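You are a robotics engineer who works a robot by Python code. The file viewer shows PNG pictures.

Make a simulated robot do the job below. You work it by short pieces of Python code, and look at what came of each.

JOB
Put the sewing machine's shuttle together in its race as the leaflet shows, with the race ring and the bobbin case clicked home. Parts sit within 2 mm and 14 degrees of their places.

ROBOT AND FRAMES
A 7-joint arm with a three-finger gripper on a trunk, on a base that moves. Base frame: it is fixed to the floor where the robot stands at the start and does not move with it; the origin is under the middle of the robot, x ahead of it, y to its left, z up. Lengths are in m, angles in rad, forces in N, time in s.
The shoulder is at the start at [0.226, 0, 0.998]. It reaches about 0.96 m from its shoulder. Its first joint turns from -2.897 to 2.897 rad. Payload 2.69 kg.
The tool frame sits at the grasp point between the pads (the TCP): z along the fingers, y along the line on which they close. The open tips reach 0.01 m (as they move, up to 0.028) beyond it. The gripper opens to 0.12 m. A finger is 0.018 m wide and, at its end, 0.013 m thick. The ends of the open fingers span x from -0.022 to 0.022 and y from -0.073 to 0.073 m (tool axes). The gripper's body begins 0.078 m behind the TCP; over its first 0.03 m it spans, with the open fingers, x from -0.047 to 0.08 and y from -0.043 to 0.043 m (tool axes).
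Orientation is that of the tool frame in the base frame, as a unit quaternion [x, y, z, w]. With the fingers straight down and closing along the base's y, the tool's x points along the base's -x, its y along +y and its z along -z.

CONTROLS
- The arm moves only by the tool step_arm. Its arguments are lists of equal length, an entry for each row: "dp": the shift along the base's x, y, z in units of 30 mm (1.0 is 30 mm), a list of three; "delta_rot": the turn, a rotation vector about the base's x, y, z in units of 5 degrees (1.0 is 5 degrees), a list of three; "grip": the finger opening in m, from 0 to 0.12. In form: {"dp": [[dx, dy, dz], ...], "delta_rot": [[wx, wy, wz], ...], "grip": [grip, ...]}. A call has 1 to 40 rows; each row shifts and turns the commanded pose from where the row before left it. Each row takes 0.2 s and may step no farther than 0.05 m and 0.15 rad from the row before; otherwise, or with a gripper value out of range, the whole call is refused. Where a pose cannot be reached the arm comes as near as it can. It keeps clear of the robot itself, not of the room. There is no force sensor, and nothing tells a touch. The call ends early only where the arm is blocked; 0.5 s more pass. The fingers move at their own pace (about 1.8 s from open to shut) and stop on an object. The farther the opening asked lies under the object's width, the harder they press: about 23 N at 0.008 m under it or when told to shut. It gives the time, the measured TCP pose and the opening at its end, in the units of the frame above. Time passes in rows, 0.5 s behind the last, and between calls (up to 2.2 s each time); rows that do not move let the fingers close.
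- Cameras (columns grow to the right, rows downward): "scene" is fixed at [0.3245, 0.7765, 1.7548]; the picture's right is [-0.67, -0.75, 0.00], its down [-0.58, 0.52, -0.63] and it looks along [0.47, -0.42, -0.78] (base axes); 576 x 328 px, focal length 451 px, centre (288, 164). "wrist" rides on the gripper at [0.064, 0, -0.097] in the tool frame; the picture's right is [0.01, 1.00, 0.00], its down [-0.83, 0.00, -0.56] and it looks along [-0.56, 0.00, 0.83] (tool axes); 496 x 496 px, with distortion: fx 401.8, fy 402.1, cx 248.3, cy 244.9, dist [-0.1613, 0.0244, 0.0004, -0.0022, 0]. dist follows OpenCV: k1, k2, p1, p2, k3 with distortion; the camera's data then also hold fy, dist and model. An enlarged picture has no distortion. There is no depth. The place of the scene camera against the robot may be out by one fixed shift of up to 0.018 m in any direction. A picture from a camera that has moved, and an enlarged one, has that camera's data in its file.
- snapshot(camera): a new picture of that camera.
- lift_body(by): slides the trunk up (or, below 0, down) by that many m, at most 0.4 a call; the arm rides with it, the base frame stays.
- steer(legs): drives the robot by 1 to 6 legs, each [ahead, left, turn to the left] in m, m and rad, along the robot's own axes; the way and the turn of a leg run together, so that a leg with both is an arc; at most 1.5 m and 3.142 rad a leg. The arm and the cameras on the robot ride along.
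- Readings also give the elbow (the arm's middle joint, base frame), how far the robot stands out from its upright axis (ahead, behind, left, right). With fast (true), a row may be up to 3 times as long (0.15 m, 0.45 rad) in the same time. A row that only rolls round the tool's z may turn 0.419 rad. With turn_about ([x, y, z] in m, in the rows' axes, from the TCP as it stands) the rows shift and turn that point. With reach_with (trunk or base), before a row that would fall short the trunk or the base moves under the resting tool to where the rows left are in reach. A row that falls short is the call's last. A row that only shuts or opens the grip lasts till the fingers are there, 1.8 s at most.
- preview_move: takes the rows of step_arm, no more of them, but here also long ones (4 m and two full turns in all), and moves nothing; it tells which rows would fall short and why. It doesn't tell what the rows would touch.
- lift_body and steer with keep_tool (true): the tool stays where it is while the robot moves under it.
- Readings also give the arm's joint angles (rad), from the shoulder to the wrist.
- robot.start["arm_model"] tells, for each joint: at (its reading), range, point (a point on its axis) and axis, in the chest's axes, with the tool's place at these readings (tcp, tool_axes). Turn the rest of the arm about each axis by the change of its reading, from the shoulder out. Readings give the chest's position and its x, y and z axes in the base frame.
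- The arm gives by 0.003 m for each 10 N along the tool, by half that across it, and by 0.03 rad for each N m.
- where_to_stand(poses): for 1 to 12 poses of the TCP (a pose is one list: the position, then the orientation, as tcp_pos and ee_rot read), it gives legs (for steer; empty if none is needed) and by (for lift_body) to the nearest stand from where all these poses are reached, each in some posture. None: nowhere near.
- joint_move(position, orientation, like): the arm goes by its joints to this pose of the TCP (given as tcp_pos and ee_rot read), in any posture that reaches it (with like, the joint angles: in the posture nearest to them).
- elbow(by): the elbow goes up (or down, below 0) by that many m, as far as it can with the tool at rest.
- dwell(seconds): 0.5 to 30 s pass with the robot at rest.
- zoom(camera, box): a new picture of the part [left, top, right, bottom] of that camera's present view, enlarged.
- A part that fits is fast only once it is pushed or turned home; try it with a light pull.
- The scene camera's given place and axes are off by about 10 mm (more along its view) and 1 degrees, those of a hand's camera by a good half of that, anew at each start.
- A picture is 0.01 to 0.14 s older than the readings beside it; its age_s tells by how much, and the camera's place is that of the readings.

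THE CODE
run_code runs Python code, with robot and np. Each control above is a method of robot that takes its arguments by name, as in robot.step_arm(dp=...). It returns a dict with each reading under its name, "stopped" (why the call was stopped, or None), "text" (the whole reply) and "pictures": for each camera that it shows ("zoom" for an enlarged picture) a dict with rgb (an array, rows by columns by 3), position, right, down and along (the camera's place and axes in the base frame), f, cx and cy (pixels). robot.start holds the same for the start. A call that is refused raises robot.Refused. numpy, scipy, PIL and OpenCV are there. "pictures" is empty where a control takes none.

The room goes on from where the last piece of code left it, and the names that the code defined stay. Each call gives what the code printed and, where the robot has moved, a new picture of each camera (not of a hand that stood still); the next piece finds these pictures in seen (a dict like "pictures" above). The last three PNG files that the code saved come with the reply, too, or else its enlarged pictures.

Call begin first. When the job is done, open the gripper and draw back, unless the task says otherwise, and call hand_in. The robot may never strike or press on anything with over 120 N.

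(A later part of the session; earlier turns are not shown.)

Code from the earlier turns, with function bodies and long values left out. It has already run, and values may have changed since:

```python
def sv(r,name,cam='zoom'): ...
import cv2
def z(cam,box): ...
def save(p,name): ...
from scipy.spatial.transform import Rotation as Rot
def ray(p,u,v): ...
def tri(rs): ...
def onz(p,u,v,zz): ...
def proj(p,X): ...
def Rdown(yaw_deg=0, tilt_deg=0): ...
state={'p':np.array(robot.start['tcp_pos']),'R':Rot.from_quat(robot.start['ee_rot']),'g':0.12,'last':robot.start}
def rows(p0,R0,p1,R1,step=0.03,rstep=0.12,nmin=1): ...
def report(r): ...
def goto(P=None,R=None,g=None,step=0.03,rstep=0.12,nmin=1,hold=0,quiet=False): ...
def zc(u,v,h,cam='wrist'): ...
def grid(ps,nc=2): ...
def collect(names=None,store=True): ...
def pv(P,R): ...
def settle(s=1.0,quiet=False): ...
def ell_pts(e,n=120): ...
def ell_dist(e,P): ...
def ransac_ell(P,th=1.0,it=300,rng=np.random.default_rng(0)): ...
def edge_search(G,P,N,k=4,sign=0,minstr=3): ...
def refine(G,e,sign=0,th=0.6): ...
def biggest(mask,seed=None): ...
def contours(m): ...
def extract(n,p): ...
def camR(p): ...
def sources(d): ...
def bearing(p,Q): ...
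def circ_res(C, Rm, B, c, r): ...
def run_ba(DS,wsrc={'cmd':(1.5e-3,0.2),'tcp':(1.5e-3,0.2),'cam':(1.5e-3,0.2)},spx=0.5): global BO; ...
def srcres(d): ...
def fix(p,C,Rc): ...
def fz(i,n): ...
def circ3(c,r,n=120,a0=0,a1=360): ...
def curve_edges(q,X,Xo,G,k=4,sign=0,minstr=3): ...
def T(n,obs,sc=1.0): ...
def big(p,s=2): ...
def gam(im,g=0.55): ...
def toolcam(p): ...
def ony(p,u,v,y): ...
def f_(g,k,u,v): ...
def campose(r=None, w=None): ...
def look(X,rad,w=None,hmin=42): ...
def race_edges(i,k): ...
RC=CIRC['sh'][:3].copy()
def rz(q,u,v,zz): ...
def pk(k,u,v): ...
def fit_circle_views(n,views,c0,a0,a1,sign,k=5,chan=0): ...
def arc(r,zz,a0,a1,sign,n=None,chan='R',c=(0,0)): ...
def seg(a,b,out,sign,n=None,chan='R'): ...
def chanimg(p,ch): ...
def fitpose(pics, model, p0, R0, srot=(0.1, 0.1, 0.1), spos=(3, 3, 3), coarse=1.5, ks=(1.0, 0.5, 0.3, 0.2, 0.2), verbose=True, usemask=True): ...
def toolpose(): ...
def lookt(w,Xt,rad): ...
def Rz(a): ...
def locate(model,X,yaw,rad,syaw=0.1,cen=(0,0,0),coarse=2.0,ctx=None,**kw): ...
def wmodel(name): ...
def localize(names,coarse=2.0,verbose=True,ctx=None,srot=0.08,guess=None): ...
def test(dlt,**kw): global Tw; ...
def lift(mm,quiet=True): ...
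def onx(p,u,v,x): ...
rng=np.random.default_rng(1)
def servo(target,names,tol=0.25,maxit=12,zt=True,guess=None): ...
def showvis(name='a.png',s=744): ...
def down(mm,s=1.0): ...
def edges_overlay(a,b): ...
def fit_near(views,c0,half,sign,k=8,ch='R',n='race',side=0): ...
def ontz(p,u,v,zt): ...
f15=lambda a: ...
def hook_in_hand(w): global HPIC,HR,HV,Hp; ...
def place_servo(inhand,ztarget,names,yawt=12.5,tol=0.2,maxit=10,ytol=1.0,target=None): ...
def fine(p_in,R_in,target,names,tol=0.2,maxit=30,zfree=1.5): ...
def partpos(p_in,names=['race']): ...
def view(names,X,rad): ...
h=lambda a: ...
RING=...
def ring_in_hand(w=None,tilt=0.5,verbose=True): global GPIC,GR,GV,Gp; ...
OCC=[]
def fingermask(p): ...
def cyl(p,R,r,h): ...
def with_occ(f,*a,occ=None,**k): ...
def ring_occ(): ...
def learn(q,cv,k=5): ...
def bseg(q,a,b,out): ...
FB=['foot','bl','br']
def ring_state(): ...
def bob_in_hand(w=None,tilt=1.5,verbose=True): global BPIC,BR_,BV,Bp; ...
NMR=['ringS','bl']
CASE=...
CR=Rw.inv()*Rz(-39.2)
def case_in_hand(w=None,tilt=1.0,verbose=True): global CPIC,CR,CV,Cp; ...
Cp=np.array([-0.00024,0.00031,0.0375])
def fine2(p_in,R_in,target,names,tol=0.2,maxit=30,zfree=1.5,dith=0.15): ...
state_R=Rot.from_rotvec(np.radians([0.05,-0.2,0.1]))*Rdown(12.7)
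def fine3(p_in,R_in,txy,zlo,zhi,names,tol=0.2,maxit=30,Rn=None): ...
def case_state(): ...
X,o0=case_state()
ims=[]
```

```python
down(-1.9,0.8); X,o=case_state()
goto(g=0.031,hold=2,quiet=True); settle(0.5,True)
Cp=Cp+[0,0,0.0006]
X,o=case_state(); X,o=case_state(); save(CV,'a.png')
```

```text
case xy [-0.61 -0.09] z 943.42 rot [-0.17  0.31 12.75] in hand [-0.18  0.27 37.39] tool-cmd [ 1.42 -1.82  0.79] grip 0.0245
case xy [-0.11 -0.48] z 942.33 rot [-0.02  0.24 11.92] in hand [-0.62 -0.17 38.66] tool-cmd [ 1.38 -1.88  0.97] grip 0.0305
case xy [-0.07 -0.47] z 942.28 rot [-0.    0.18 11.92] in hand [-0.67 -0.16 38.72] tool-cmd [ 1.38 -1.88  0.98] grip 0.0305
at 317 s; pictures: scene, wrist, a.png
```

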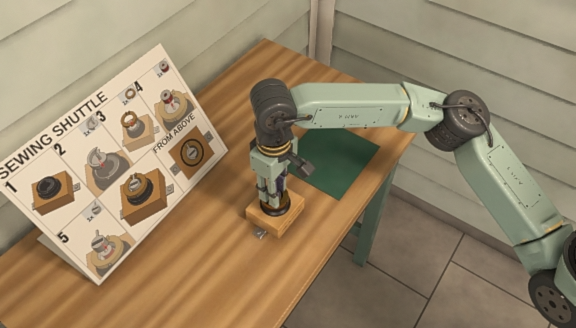

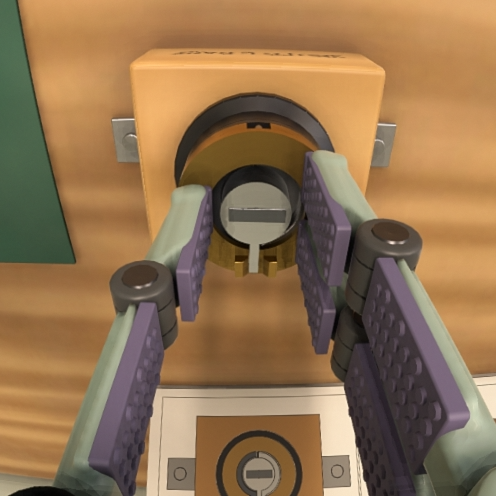

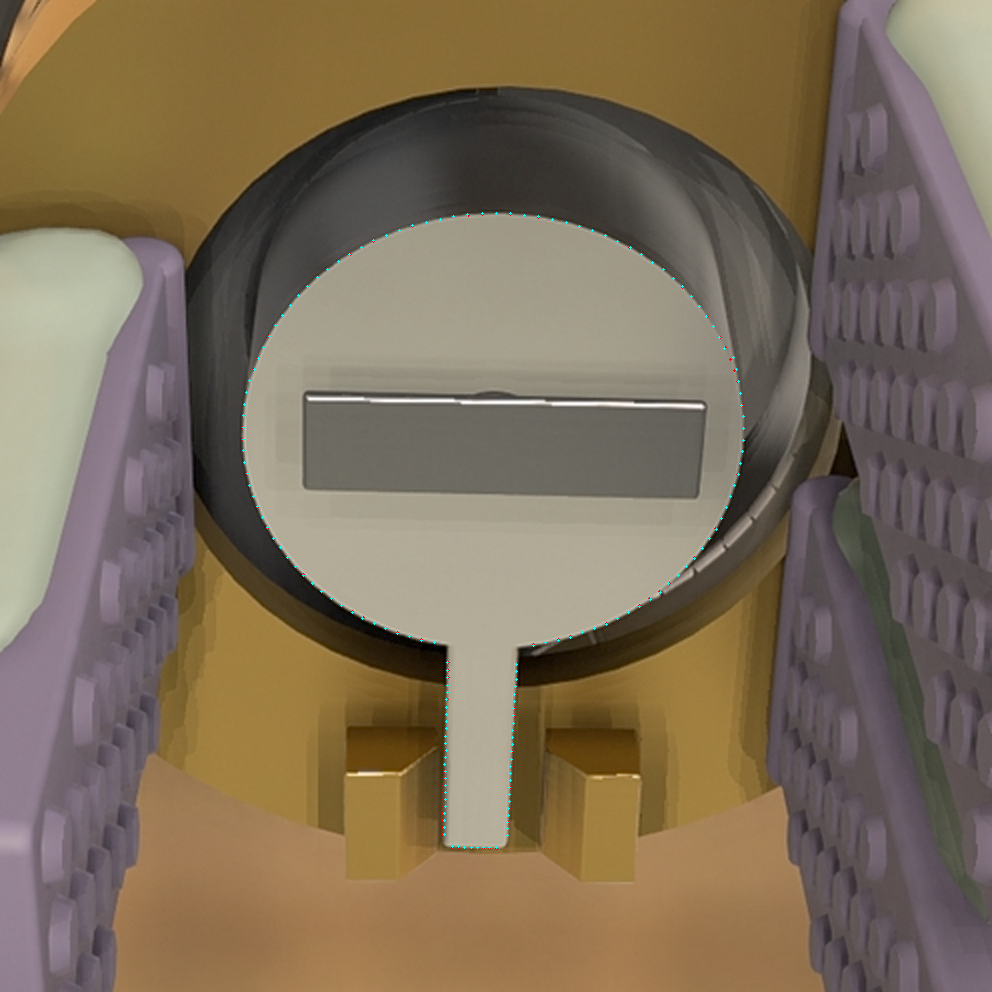

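```python
down(-0.4,0.8)
goto(g=0.027,hold=1,quiet=True); goto(g=0.018,hold=3,quiet=True); settle(0.5,True)
X,o=case_state(); ims=[CPIC['rgb']]
for mm in (1.0,1.0):
    down(-mm,0.8); X,o=case_state(); ims.append(CPIC['rgb'])
save(grid(ims,3),'a.png')
```

```text
case xy [-1.01 -0.22] z 943.36 rot [ 0.06  0.81 12.03] in hand [-0.2   0.65 40.34] tool-cmd [ 0.98 -2.37  3.28] grip 0.0166
case xy [-0.73  0.21] z 943.32 rot [ 0.04  0.92 12.01] in hand [-0.2   0.66 40.41] tool-cmd [ 1.32 -1.92  2.32] grip 0.0166
case xy [-0.72  0.19] z 943.22 rot [ 0.03  0.74 12.01] in hand [-0.33  0.63 40.55] tool-cmd [ 1.19 -1.96  1.35] grip 0.0166
at 323 s; pictures: scene, wrist, a.png
```

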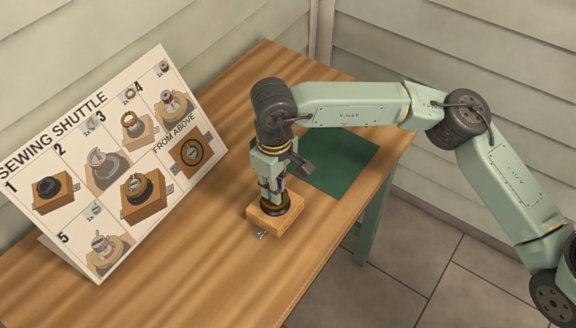

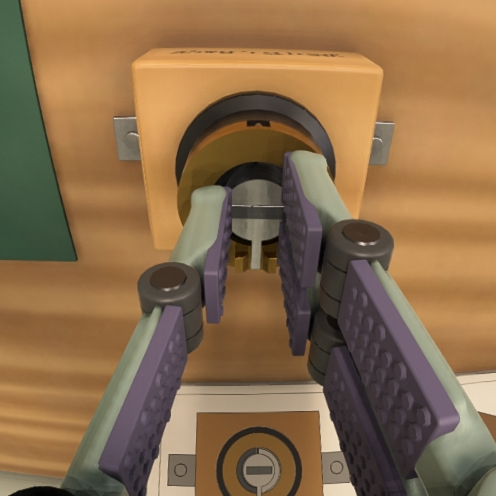

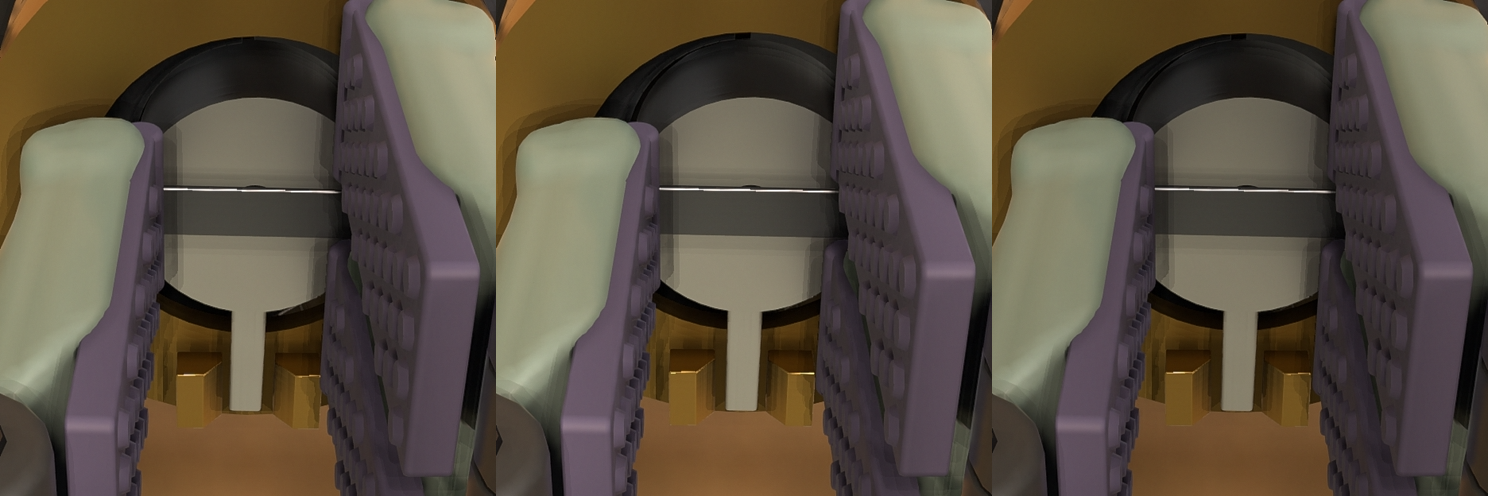

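```python
down(-4,0.8)
goto(g=0.034,hold=2,quiet=True); settle(0.5,True)
OCC[:]=[]
def case_world(names=NMR,verbose=True):
    global Cp,CR
    ctx=toolpose(); Tp,Rt,w=ctx
    OCC[:]=[cyl(Rt.inv().apply(np.r_[RC[:2],0.9423]-Tp),Rdown(0),0.015,0.016)]; Tw,Rw=localize(names,verbose=False,ctx=ctx); OCC[:]=[]
    p=Rw.inv().apply(np.r_[RC[:2]+[-0.0003,-0.0002],0.9423]-Tw); R=Rw.inv()*Rz(12.2)
    pic=lookt(w,p+R.apply([0.004,0,0.012]),0.024)
    p,R,v=fitpose([pic],CASE,p,R,srot=(1,1,2),spos=(1,1,1),coarse=1.2,verbose=verbose); Cp,CR=p,R
    X=Tw+Rw.apply(p); print('case xy',((X-RC)[:2]*1000).round(2),'z',round(X[2]*1000,2),'rot',(Rw*R).as_euler('xyz',degrees=True).round(2),'in tool',(p*1000).round(2),'tool-cmd',((Tw-state['p'])*1000).round(2),'tool z',round(Tw[2]*1000,2))
    return X,v[0],Tw,Rw
X,v,Tw,Rw=case_world(); save(v,'a.png')
```

```text
fit: n 168 inl 160 med 0.019 dx [-0.4   0.23 -0.16  0.01  0.19 -0.07] sd [0.17 0.08 0.23 0.34 0.27 0.1 ]
case xy [0.04 0.11] z 942.46 rot [ 0.01  0.19 12.13] in tool [-0.74  0.85 44.78] tool-cmd [ 1.59 -2.34  0.82] tool z 987.24
at 326 s; pictures: scene, wrist, a.png
```

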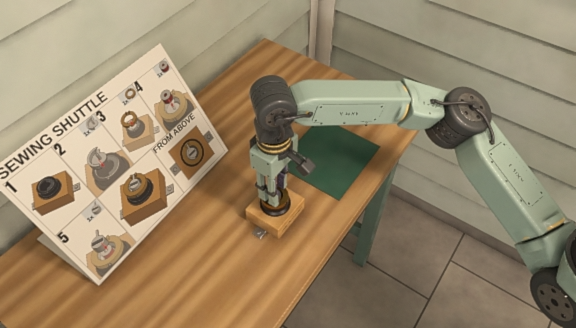

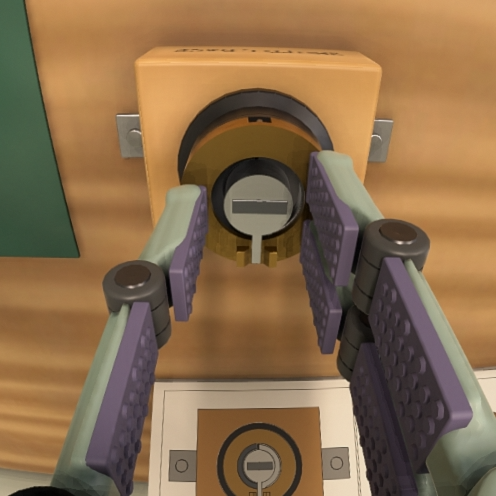

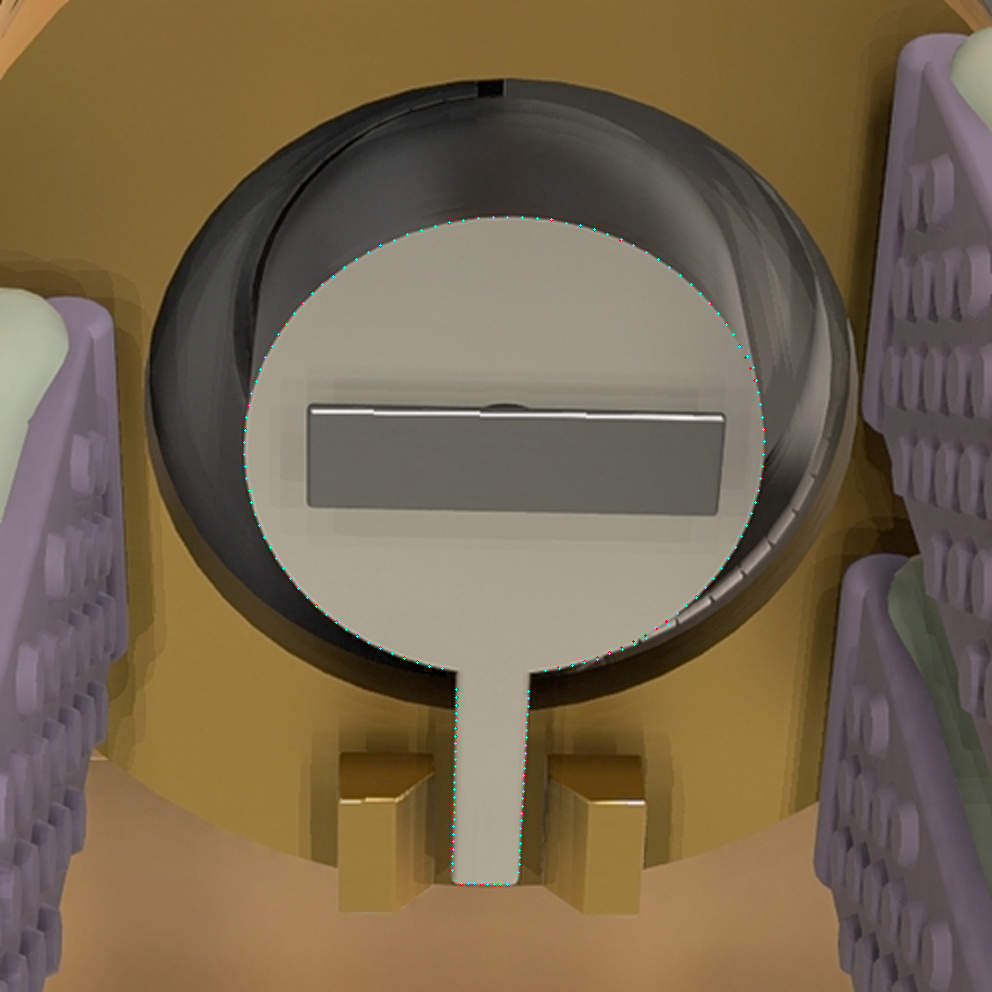

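```python
down(-3,0.6)
goto(state['p']+Rz(12.5).apply([-0.0035,0.0006,0]),g=0.005,hold=3,quiet=True); settle(0.5,True)
def toolz():
    ctx=toolpose(); OCC[:]=[cyl(ctx[1].inv().apply(np.r_[RC[:2],0.9423]-ctx[0]),Rdown(0),0.015,0.016)]; Tw,Rw=localize(NMR,verbose=False,ctx=ctx); OCC[:]=[]
    print('tool',((Tw-RC)[:2]*1000).round(2),round(Tw[2]*1000,2),'tool-cmd',((Tw-state['p'])*1000).round(2),'grip',state['last']['grip_width'],state['last']['trunk travel left (down, up)']); return Tw,(Tw-state['p'])*1000
Tw,o0=toolz(); down(Tw[2]*1000-985.5,0.6); Tw,o0=toolz()
for k in range(7):
    down(1.5,0.6); Tw,o=toolz()
    if o[2]-o0[2]>4.3: break
showvis()
```

```text
tool [-4.93 -0.82] 989.79 tool-cmd [ 0.97 -2.02  0.37] grip 0.0043 [-0.571, 0.042]
tool [-5.   -0.74] 985.35 tool-cmd [ 0.91 -1.94  0.23] grip 0.0043 [-0.567, 0.046]
tool [-4.92 -0.96] 983.74 tool-cmd [ 0.98 -2.16  0.11] grip 0.0043 [-0.566, 0.048]
tool [-4.95 -0.92] 982.77 tool-cmd [ 0.95 -2.13  0.64] grip 0.0046 [-0.564, 0.049]
tool [-5.1  -0.92] 982.33 tool-cmd [ 0.8  -2.12  1.7 ] grip 0.0016 [-0.563, 0.051]
tool [-5.2  -0.96] 982.28 tool-cmd [ 0.71 -2.17  3.16] grip 0.0016 [-0.561, 0.052]
tool [-5.27 -0.99] 982.26 tool-cmd [ 0.63 -2.19  4.63] grip 0.0016 [-0.56, 0.054]
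at 336 s; pictures: scene, wrist, a.png
```

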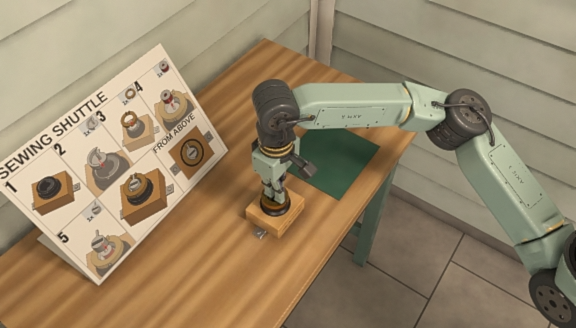

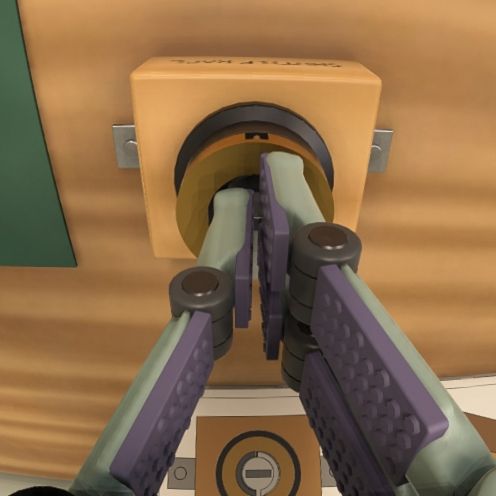

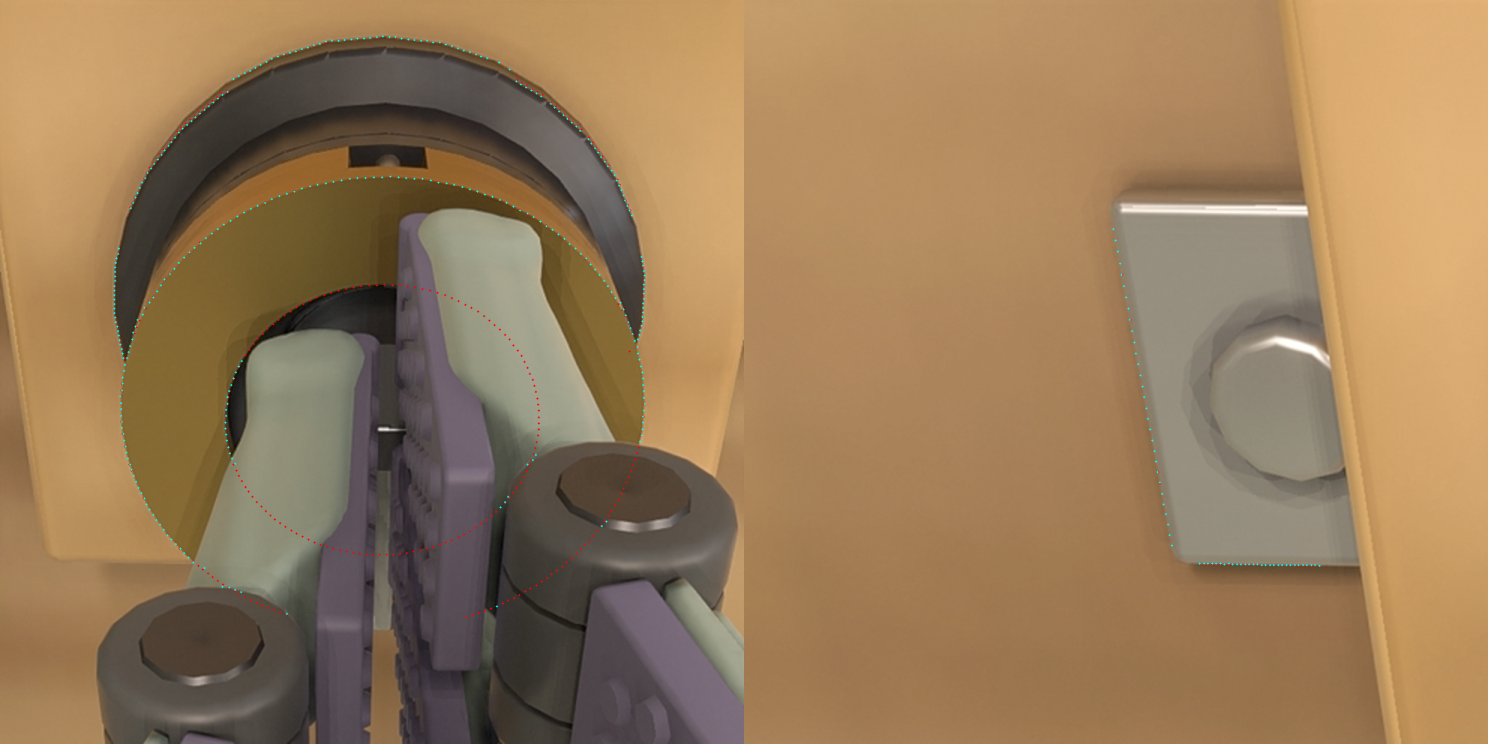

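```python
down(-13,0.8)
goto(state['p']+Rz(12.5).apply([0.0048,0,0]),g=0.031,hold=3,quiet=True); settle(0.5,True)
X,v,Tw,Rw=case_world()
OCC[:]=[cyl(Cp,CR,0.016,0.017)]
X2,Tw,Rw=fine3(np.array([0,0.00033,0]),Rdown(0),X[:2],0.988,0.994,NMR,tol=0.4,maxit=15)
OCC[:]=[]
Tw,o0=toolz(); down(Tw[2]*1000-982.0,0.8); Tw,o0=toolz()
for k in range(5):
    down(0.7,0.8); Tw,o=toolz()
    if o[2]-o0[2]>0.5: break
X,v2,Tw,Rw=case_world(); save(np.hstack([v,v2]),'a.png')
```

```text
fit: n 167 inl 160 med 0.018 dx [-0.31  0.23 -0.17 -0.04  0.16 -0.23] sd [0.17 0.08 0.24 0.35 0.27 0.1 ]
case xy [-0.05  0.1 ] z 942.48 rot [-0.04  0.16 11.97] in tool [ 0.53 -0.41 48.94] tool-cmd [ 1.27 -1.73  0.79] tool z 991.42
0 [-0.02 -0.74] 991.5; 1 [-0.81 -0.  ] 989.3; 2 [0.79 0.13] 991.6; 3 [-0.07 -0.79] 989.2; 4 [0.68 0.04] 989.2; 5 [-0.13  0.79] 988.2; 6 [-0.06  0.74] 988.2; 7 [0.63 0.24] 988.2; 8 [0.68 0.08] 989.3; 9 [0.76 0.01] 989.4; 10 [-0.03  0.69] 992.7; 11 [ 1.2 -0.4] 991.2; 12 [0.49 0.31] 989.0; 13 [-0.74 -0.68] 990.4; 14 [0.   0.12] 991.7; 
part at [-0.05 -0.02 48.74] rot [ 0.02 -0.44 12.67] clock 346.3
tool [ 0.03 -0.34] 991.65 tool-cmd [ 0.44 -2.15  0.34] grip 0.0311 [-0.573, 0.041]
tool [ 0.21 -0.63] 981.99 tool-cmd [ 0.62 -2.44  0.33] grip 0.0311 [-0.563, 0.05]
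tool [ 0.21 -0.67] 981.02 tool-cmd [ 0.62 -2.49  0.06] grip 0.0311 [-0.562, 0.051]
tool [ 0.21 -0.66] 981.01 tool-cmd [ 0.62 -2.48  0.75] grip 0.0311 [-0.562, 0.052]
tool [ 0.21 -0.66] 980.91 tool-cmd [ 0.63 -2.48  1.35] grip 0.0311 [-0.561, 0.052]
  fit: n 168 inl 162 med 0.019 dx [-0.34  0.25 -0.15  0.01  0.15 -0.25] sd [0.17 0.08 0.22 0.32 0.26 0.1 ]
case xy [-0.03  0.11] z 942.45 rot [ 0.01  0.15 11.95] in tool [ 0.34  0.77 38.46] tool-cmd [ 0.63 -2.48  1.35] tool z 980.91
at 352 s; pictures: scene, wrist, a.png
```

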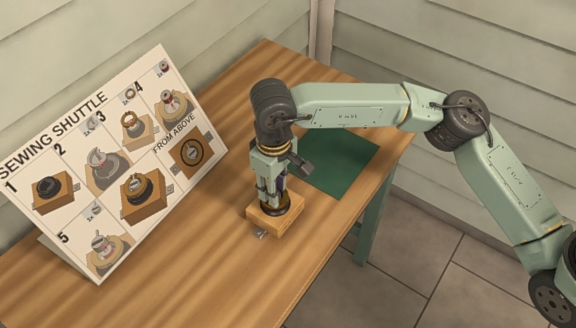

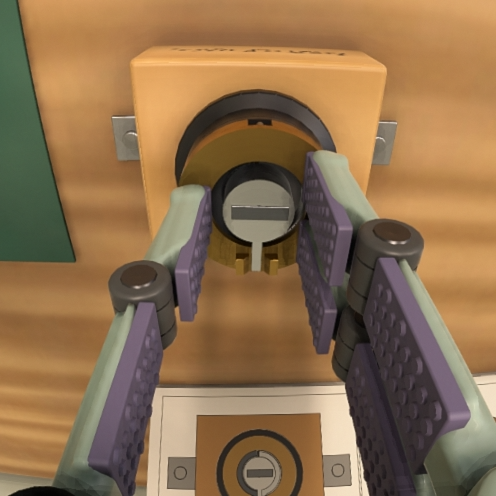

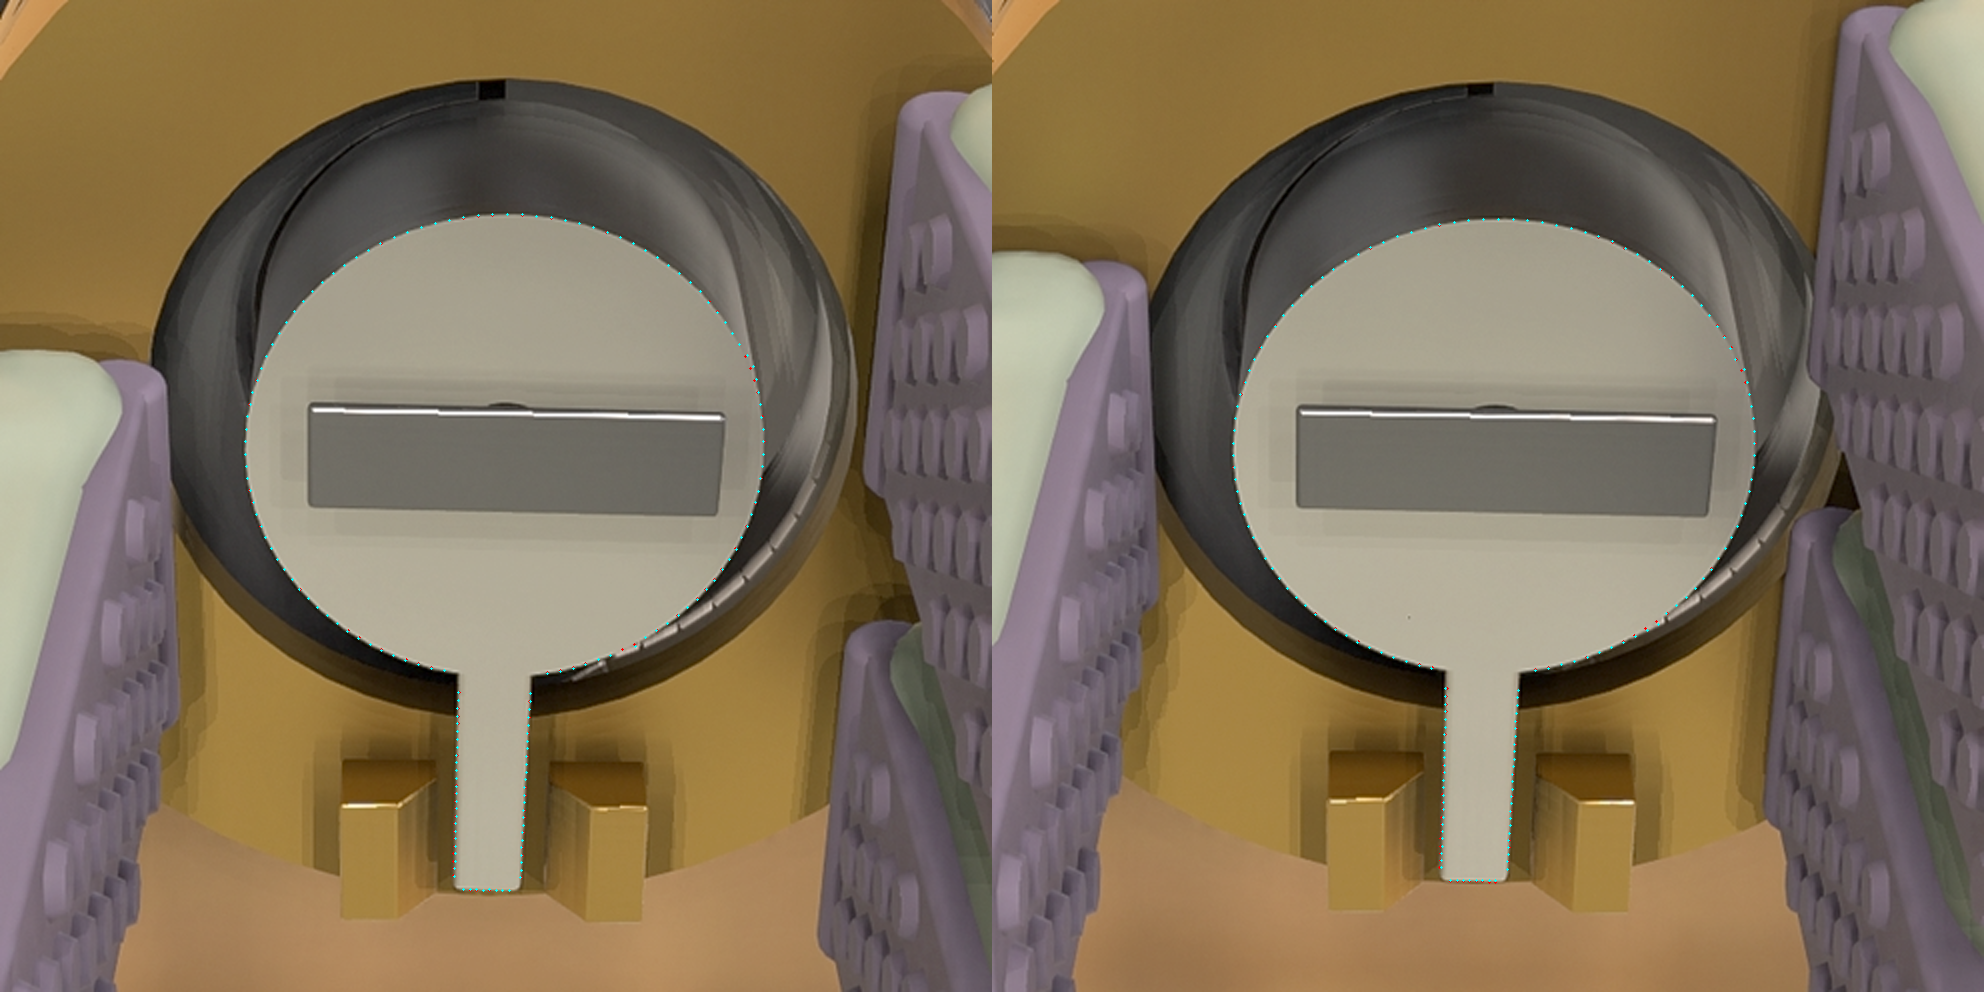

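```python
goto(g=0.0262,hold=2,quiet=True); X,v,Tw,Rw=case_world(verbose=False); print(state['last']['grip_width'])
goto(g=0.0222,hold=3,quiet=True); settle(0.5,True); X,v,Tw,Rw=case_world(verbose=False); print(state['last']['grip_width']); save(v,'a.png')
```

```text
case xy [-0.07  0.1 ] z 942.5 rot [-0.05  0.18 11.93] in tool [ 0.07  0.44 38.3 ] tool-cmd [ 0.27 -2.24  1.24] tool z 980.8
0.0252
case xy [-0.07 -0.09] z 942.51 rot [-0.02  0.16 12.11] in tool [ 0.06  0.42 38.36] tool-cmd [ 0.25 -2.44  1.31] tool z 980.87
0.0241
at 355 s; pictures: scene, wrist, a.png
```

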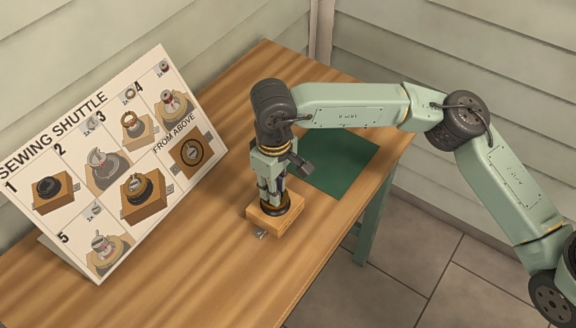

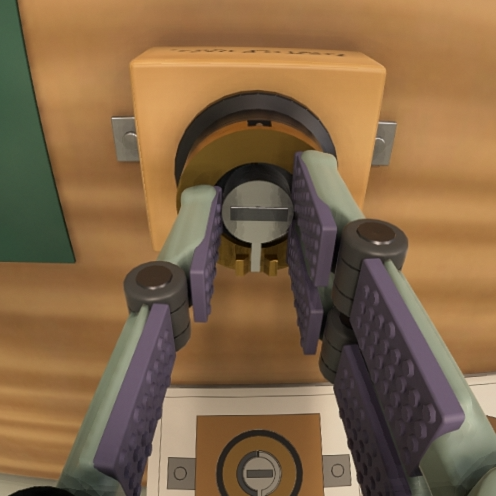

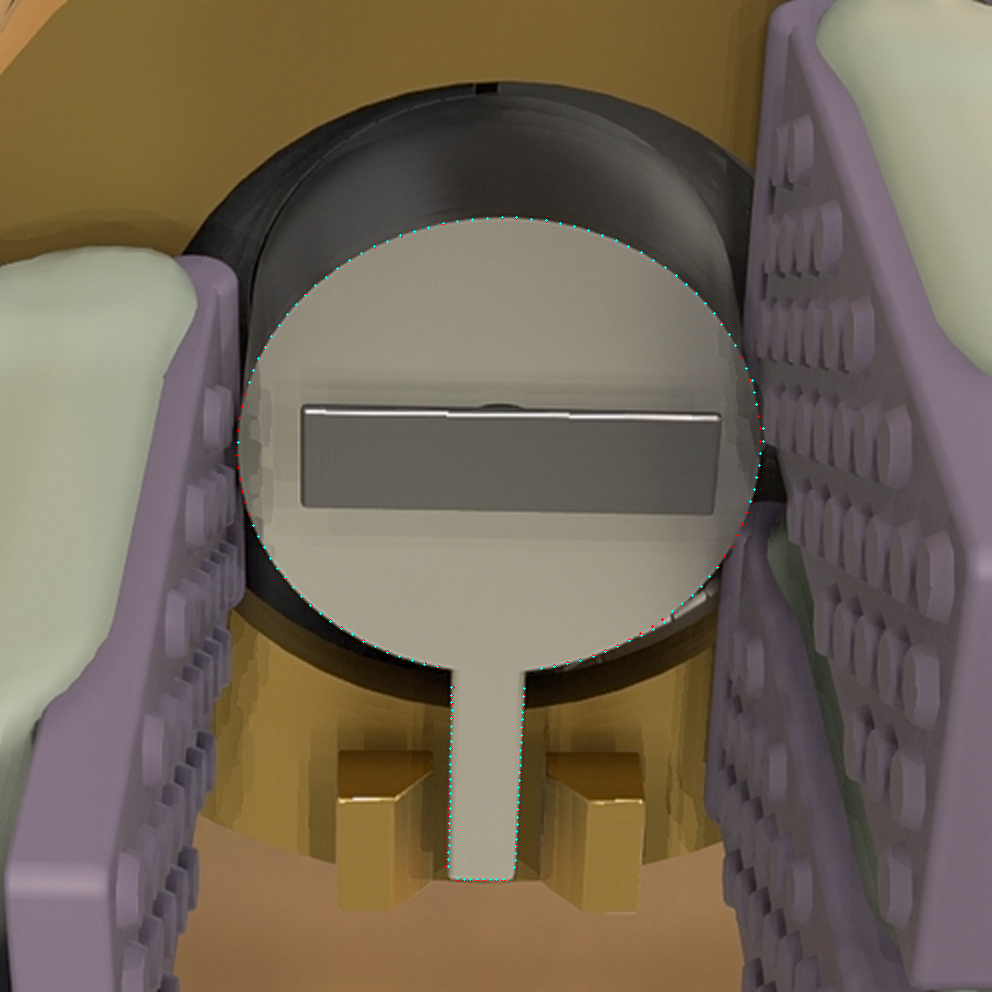

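```python
for mm in (1.2,0.8,0.8):
    down(-mm,0.8); X,v,Tw,Rw=case_world(verbose=False); print(state['last']['grip_width'])
save(v,'a.png')
```

```text
case xy [-0.02 -0.13] z 942.73 rot [-1.1   0.31 11.61] in tool [-0.14  0.4  38.82] tool-cmd [ 0.12 -2.52  0.79] tool z 981.55
0.0238
case xy [ 0.19 -0.34] z 942.9 rot [-1.28  0.12 11.28] in tool [-0.05  0.42 39.33] tool-cmd [ 0.47 -2.76  0.67] tool z 982.23
0.0238
case xy [ 0.11 -0.18] z 942.55 rot [-0.1   0.26 10.97] in tool [ 0.89  0.82 40.88] tool-cmd [ 1.3  -2.72  1.08] tool z 983.44
0.022
at 359 s; pictures: scene, wrist, a.png
```

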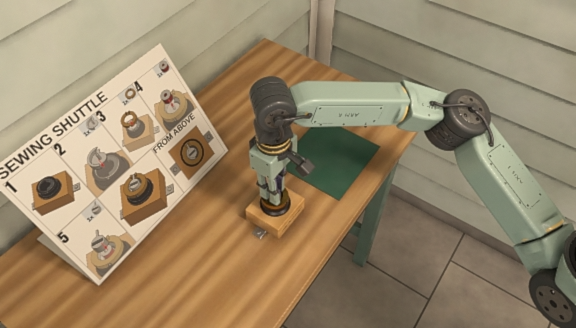

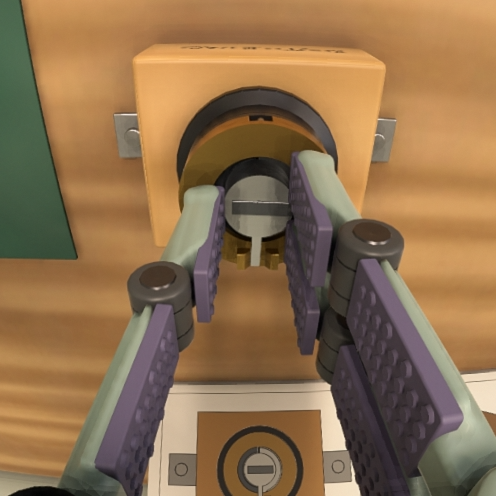

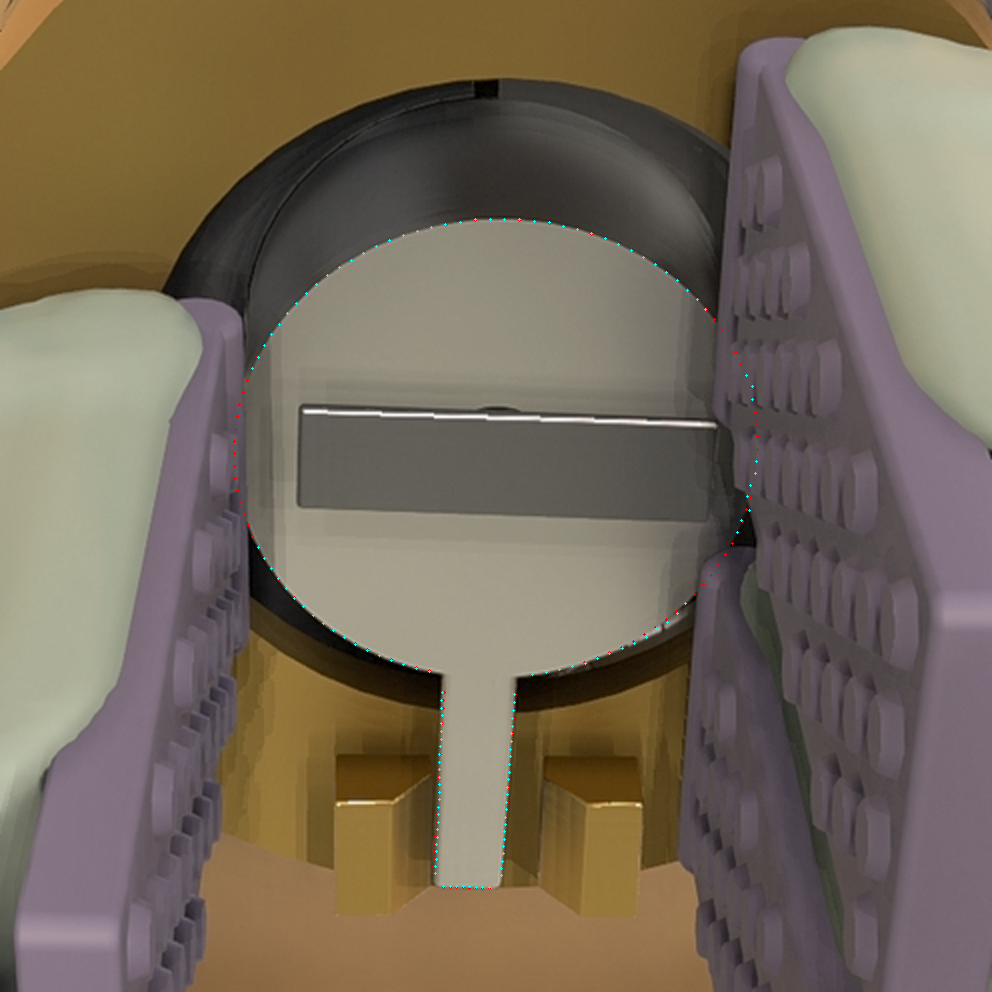

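```python
down(-1.5,0.8)
goto(g=0.040,hold=2,quiet=True); settle(0.5,True)
down(3.0,0.8)
X,v3,Tw,Rw=case_world()
def crop(im): return gam(cv2.resize(im[380:760,420:860],None,fx=2,fy=2,interpolation=cv2.INTER_CUBIC),0.7)
def crop2(im): return gam(cv2.resize(im[50:190,280:720],None,fx=2,fy=2,interpolation=cv2.INTER_CUBIC),0.6)
save(np.vstack([np.hstack([crop2(v2),crop2(v3)]),np.hstack([crop(v2),crop(v3)])]),'a.png')
```

```text
fit: n 168 inl 154 med 0.019 dx [-0.11  0.45 -0.12 -0.04  0.14 -1.22] sd [0.17 0.08 0.22 0.33 0.25 0.1 ]
case xy [-0.29  0.26] z 942.42 rot [-0.05  0.14 10.98] in tool [ 0.65  0.93 38.45] tool-cmd [ 0.75 -2.42  0.02] tool z 980.88
at 363 s; pictures: scene, wrist, a.png
```

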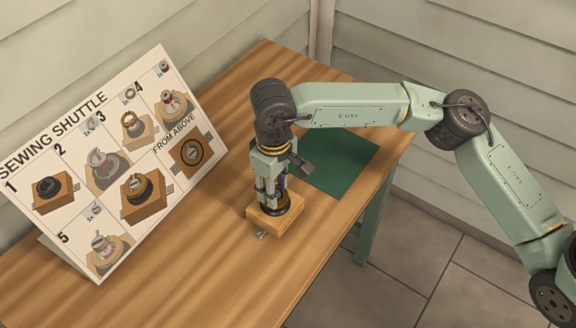

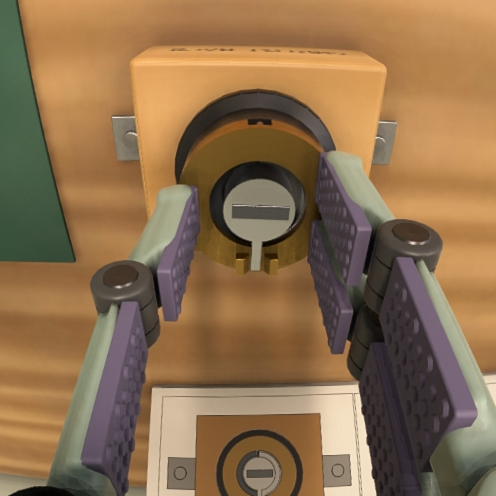

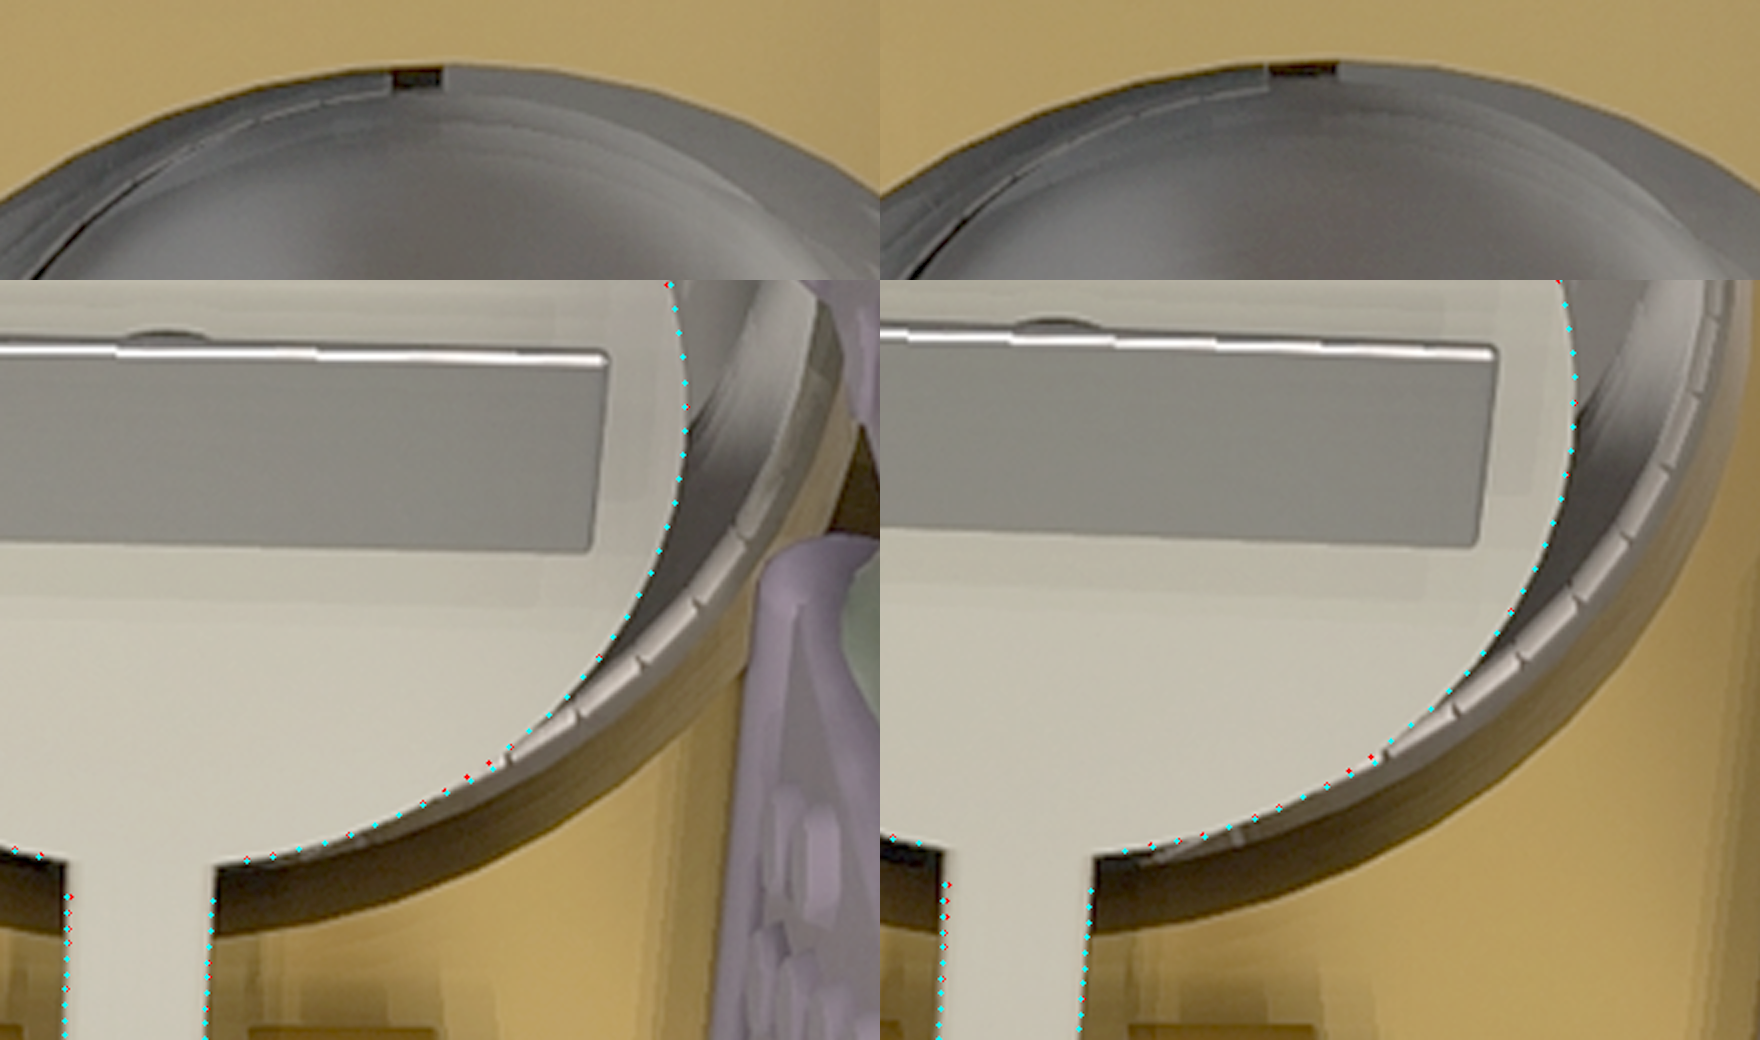

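```python
down(-25,0.8)
goto(state['p']+[0,0,0.005],g=0.12,hold=4,quiet=True); settle(0.5,True)
X,v,Tw,Rw=case_world()
w=robot.snapshot(camera='wrist')['pictures']['wrist']
pic=lookt(w,Rw.inv().apply(RC+[0,0,0.006]-Tw),0.04)
Tw,Rw=localize(FB,verbose=False)
p,R,vv=fitpose([pic],RING,Rw.inv().apply(RC-Tw),Rw.inv()*Rz(12.7),srot=(0.5,0.5,2),coarse=1.0); print('ring',(Tw+Rw.apply(p)-RC)*1000,(Rw*R).as_euler('xyz',degrees=True))
goto((0.70,0.445,1.04),Rdown(12.5),quiet=True); settle(0.5,True)
p1=look(RC+[0,0,0.005],0.045)
goto((0.74,0.42,1.03),Rdown(-80,28),quiet=True); settle(0.5,True)
p2=look(RC+[0,0,0.005],0.045)
p3=z('scene',[90,165,190,222]); 
save(np.hstack([big(p1,1.5),big(p2,1.5)]),'a.png'); save(np.hstack([p3['rgb'],z('scene',[225,170,325,227])['rgb']]),'b.png')
```

```text
fit: n 168 inl 158 med 0.017 dx [-0.11  0.45 -0.21  0.02  0.13 -1.19] sd [0.17 0.09 0.26 0.38 0.3  0.1 ]
case xy [-0.29  0.27] z 942.51 rot [ 0.02  0.13 11.01] in tool [ 1.24  1.88 69.38] tool-cmd [ 1.31 -3.35  1.04] tool z 1011.9
  fit: n 358 inl 327 med 0.028 dx [ 0.1  -0.05 -0.4   0.01 -0.09  0.19] sd [0.06 0.02 0.09 0.12 0.14 0.1 ]
ring [-0.092  -0.0682  0.3999] [ 0.0126 -0.0917 12.8895]
at 372 s; pictures: scene, wrist, a.png, b.png
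```

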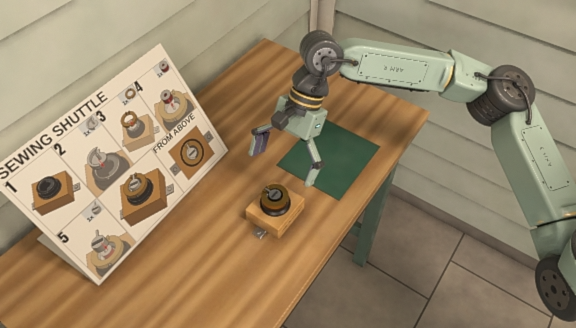

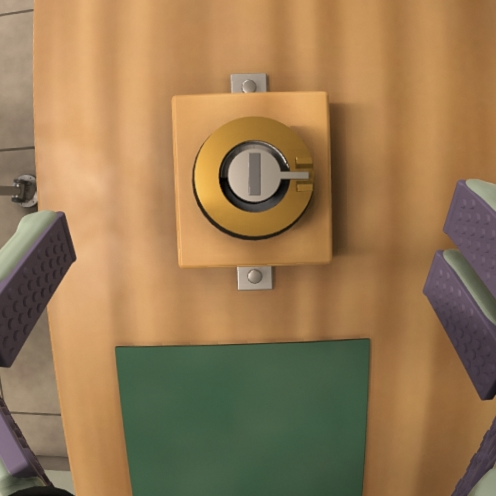

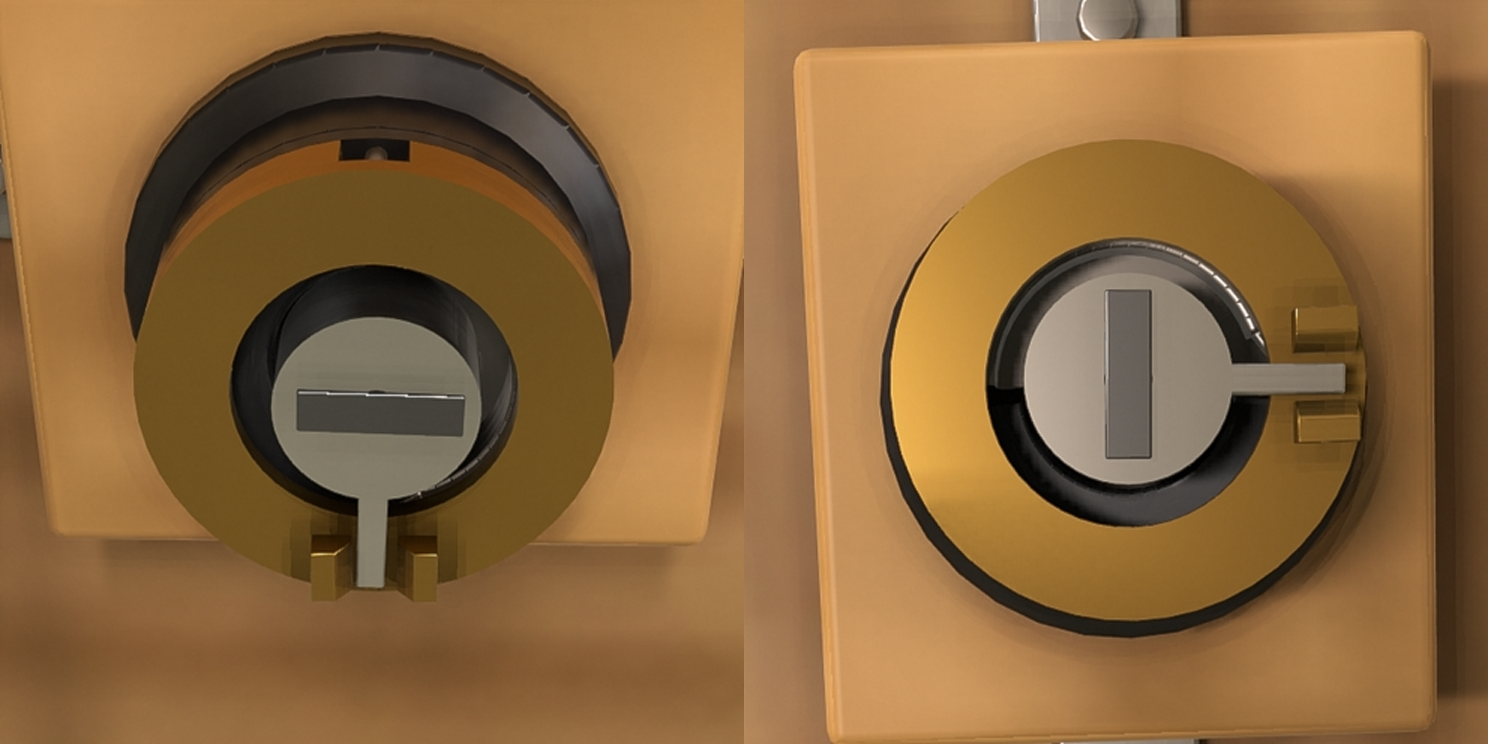

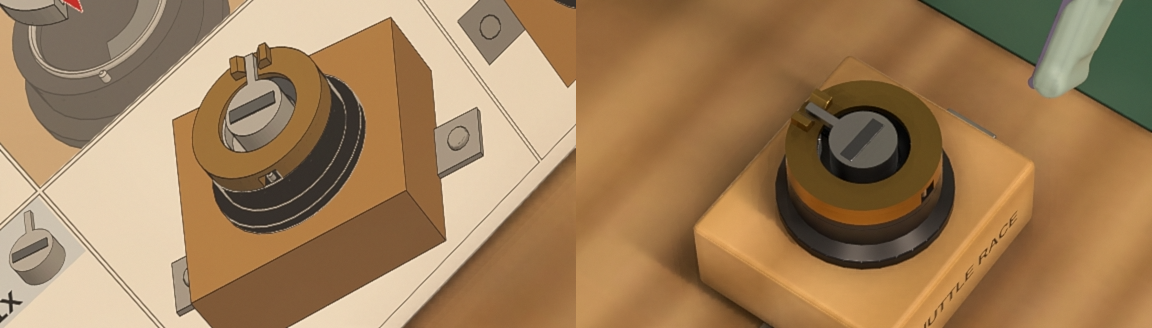

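```python
P,R=(0.63,0.33,1.07),Rdown(-10); print(pv(P,R))
goto((0.72,0.39,1.06),Rdown(-60,15),quiet=True)
goto(P,R); settle(1.0)
save(z('scene',[225,170,325,227]),'a.png')
```

```text
every row is in reach
tcp [0.6328 0.3265 1.0725] err mm [ 2.8 -3.5  2.5] roterr deg [ 0.2  -0.36 -0.1 ] grip 0.1196 stopped None
tcp [0.6331 0.3268 1.0725] err mm [ 3.1 -3.2  2.5] roterr deg [ 0.1  -0.12 -0.33] grip 0.1196 stopped None
at 376 s; pictures: scene, wrist, a.png
```

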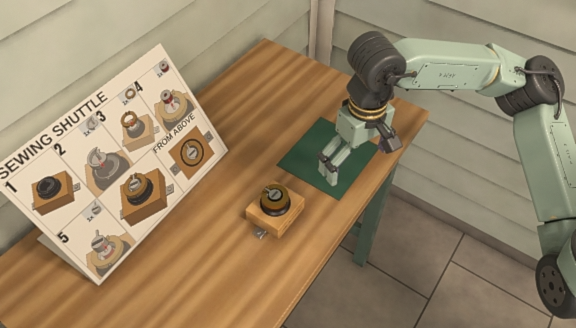

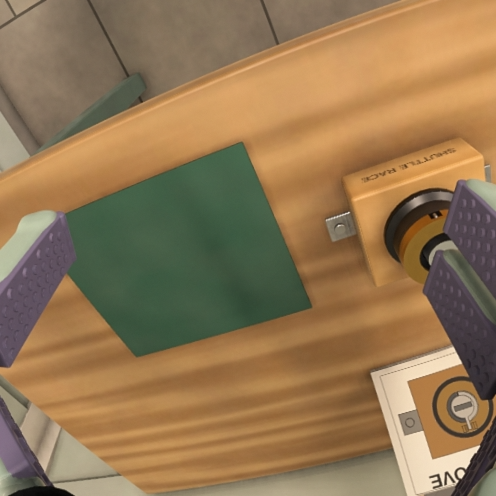

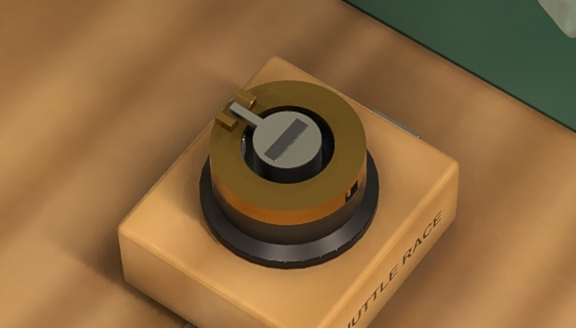

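Request:
hand_in()

```text
Handed in.
```

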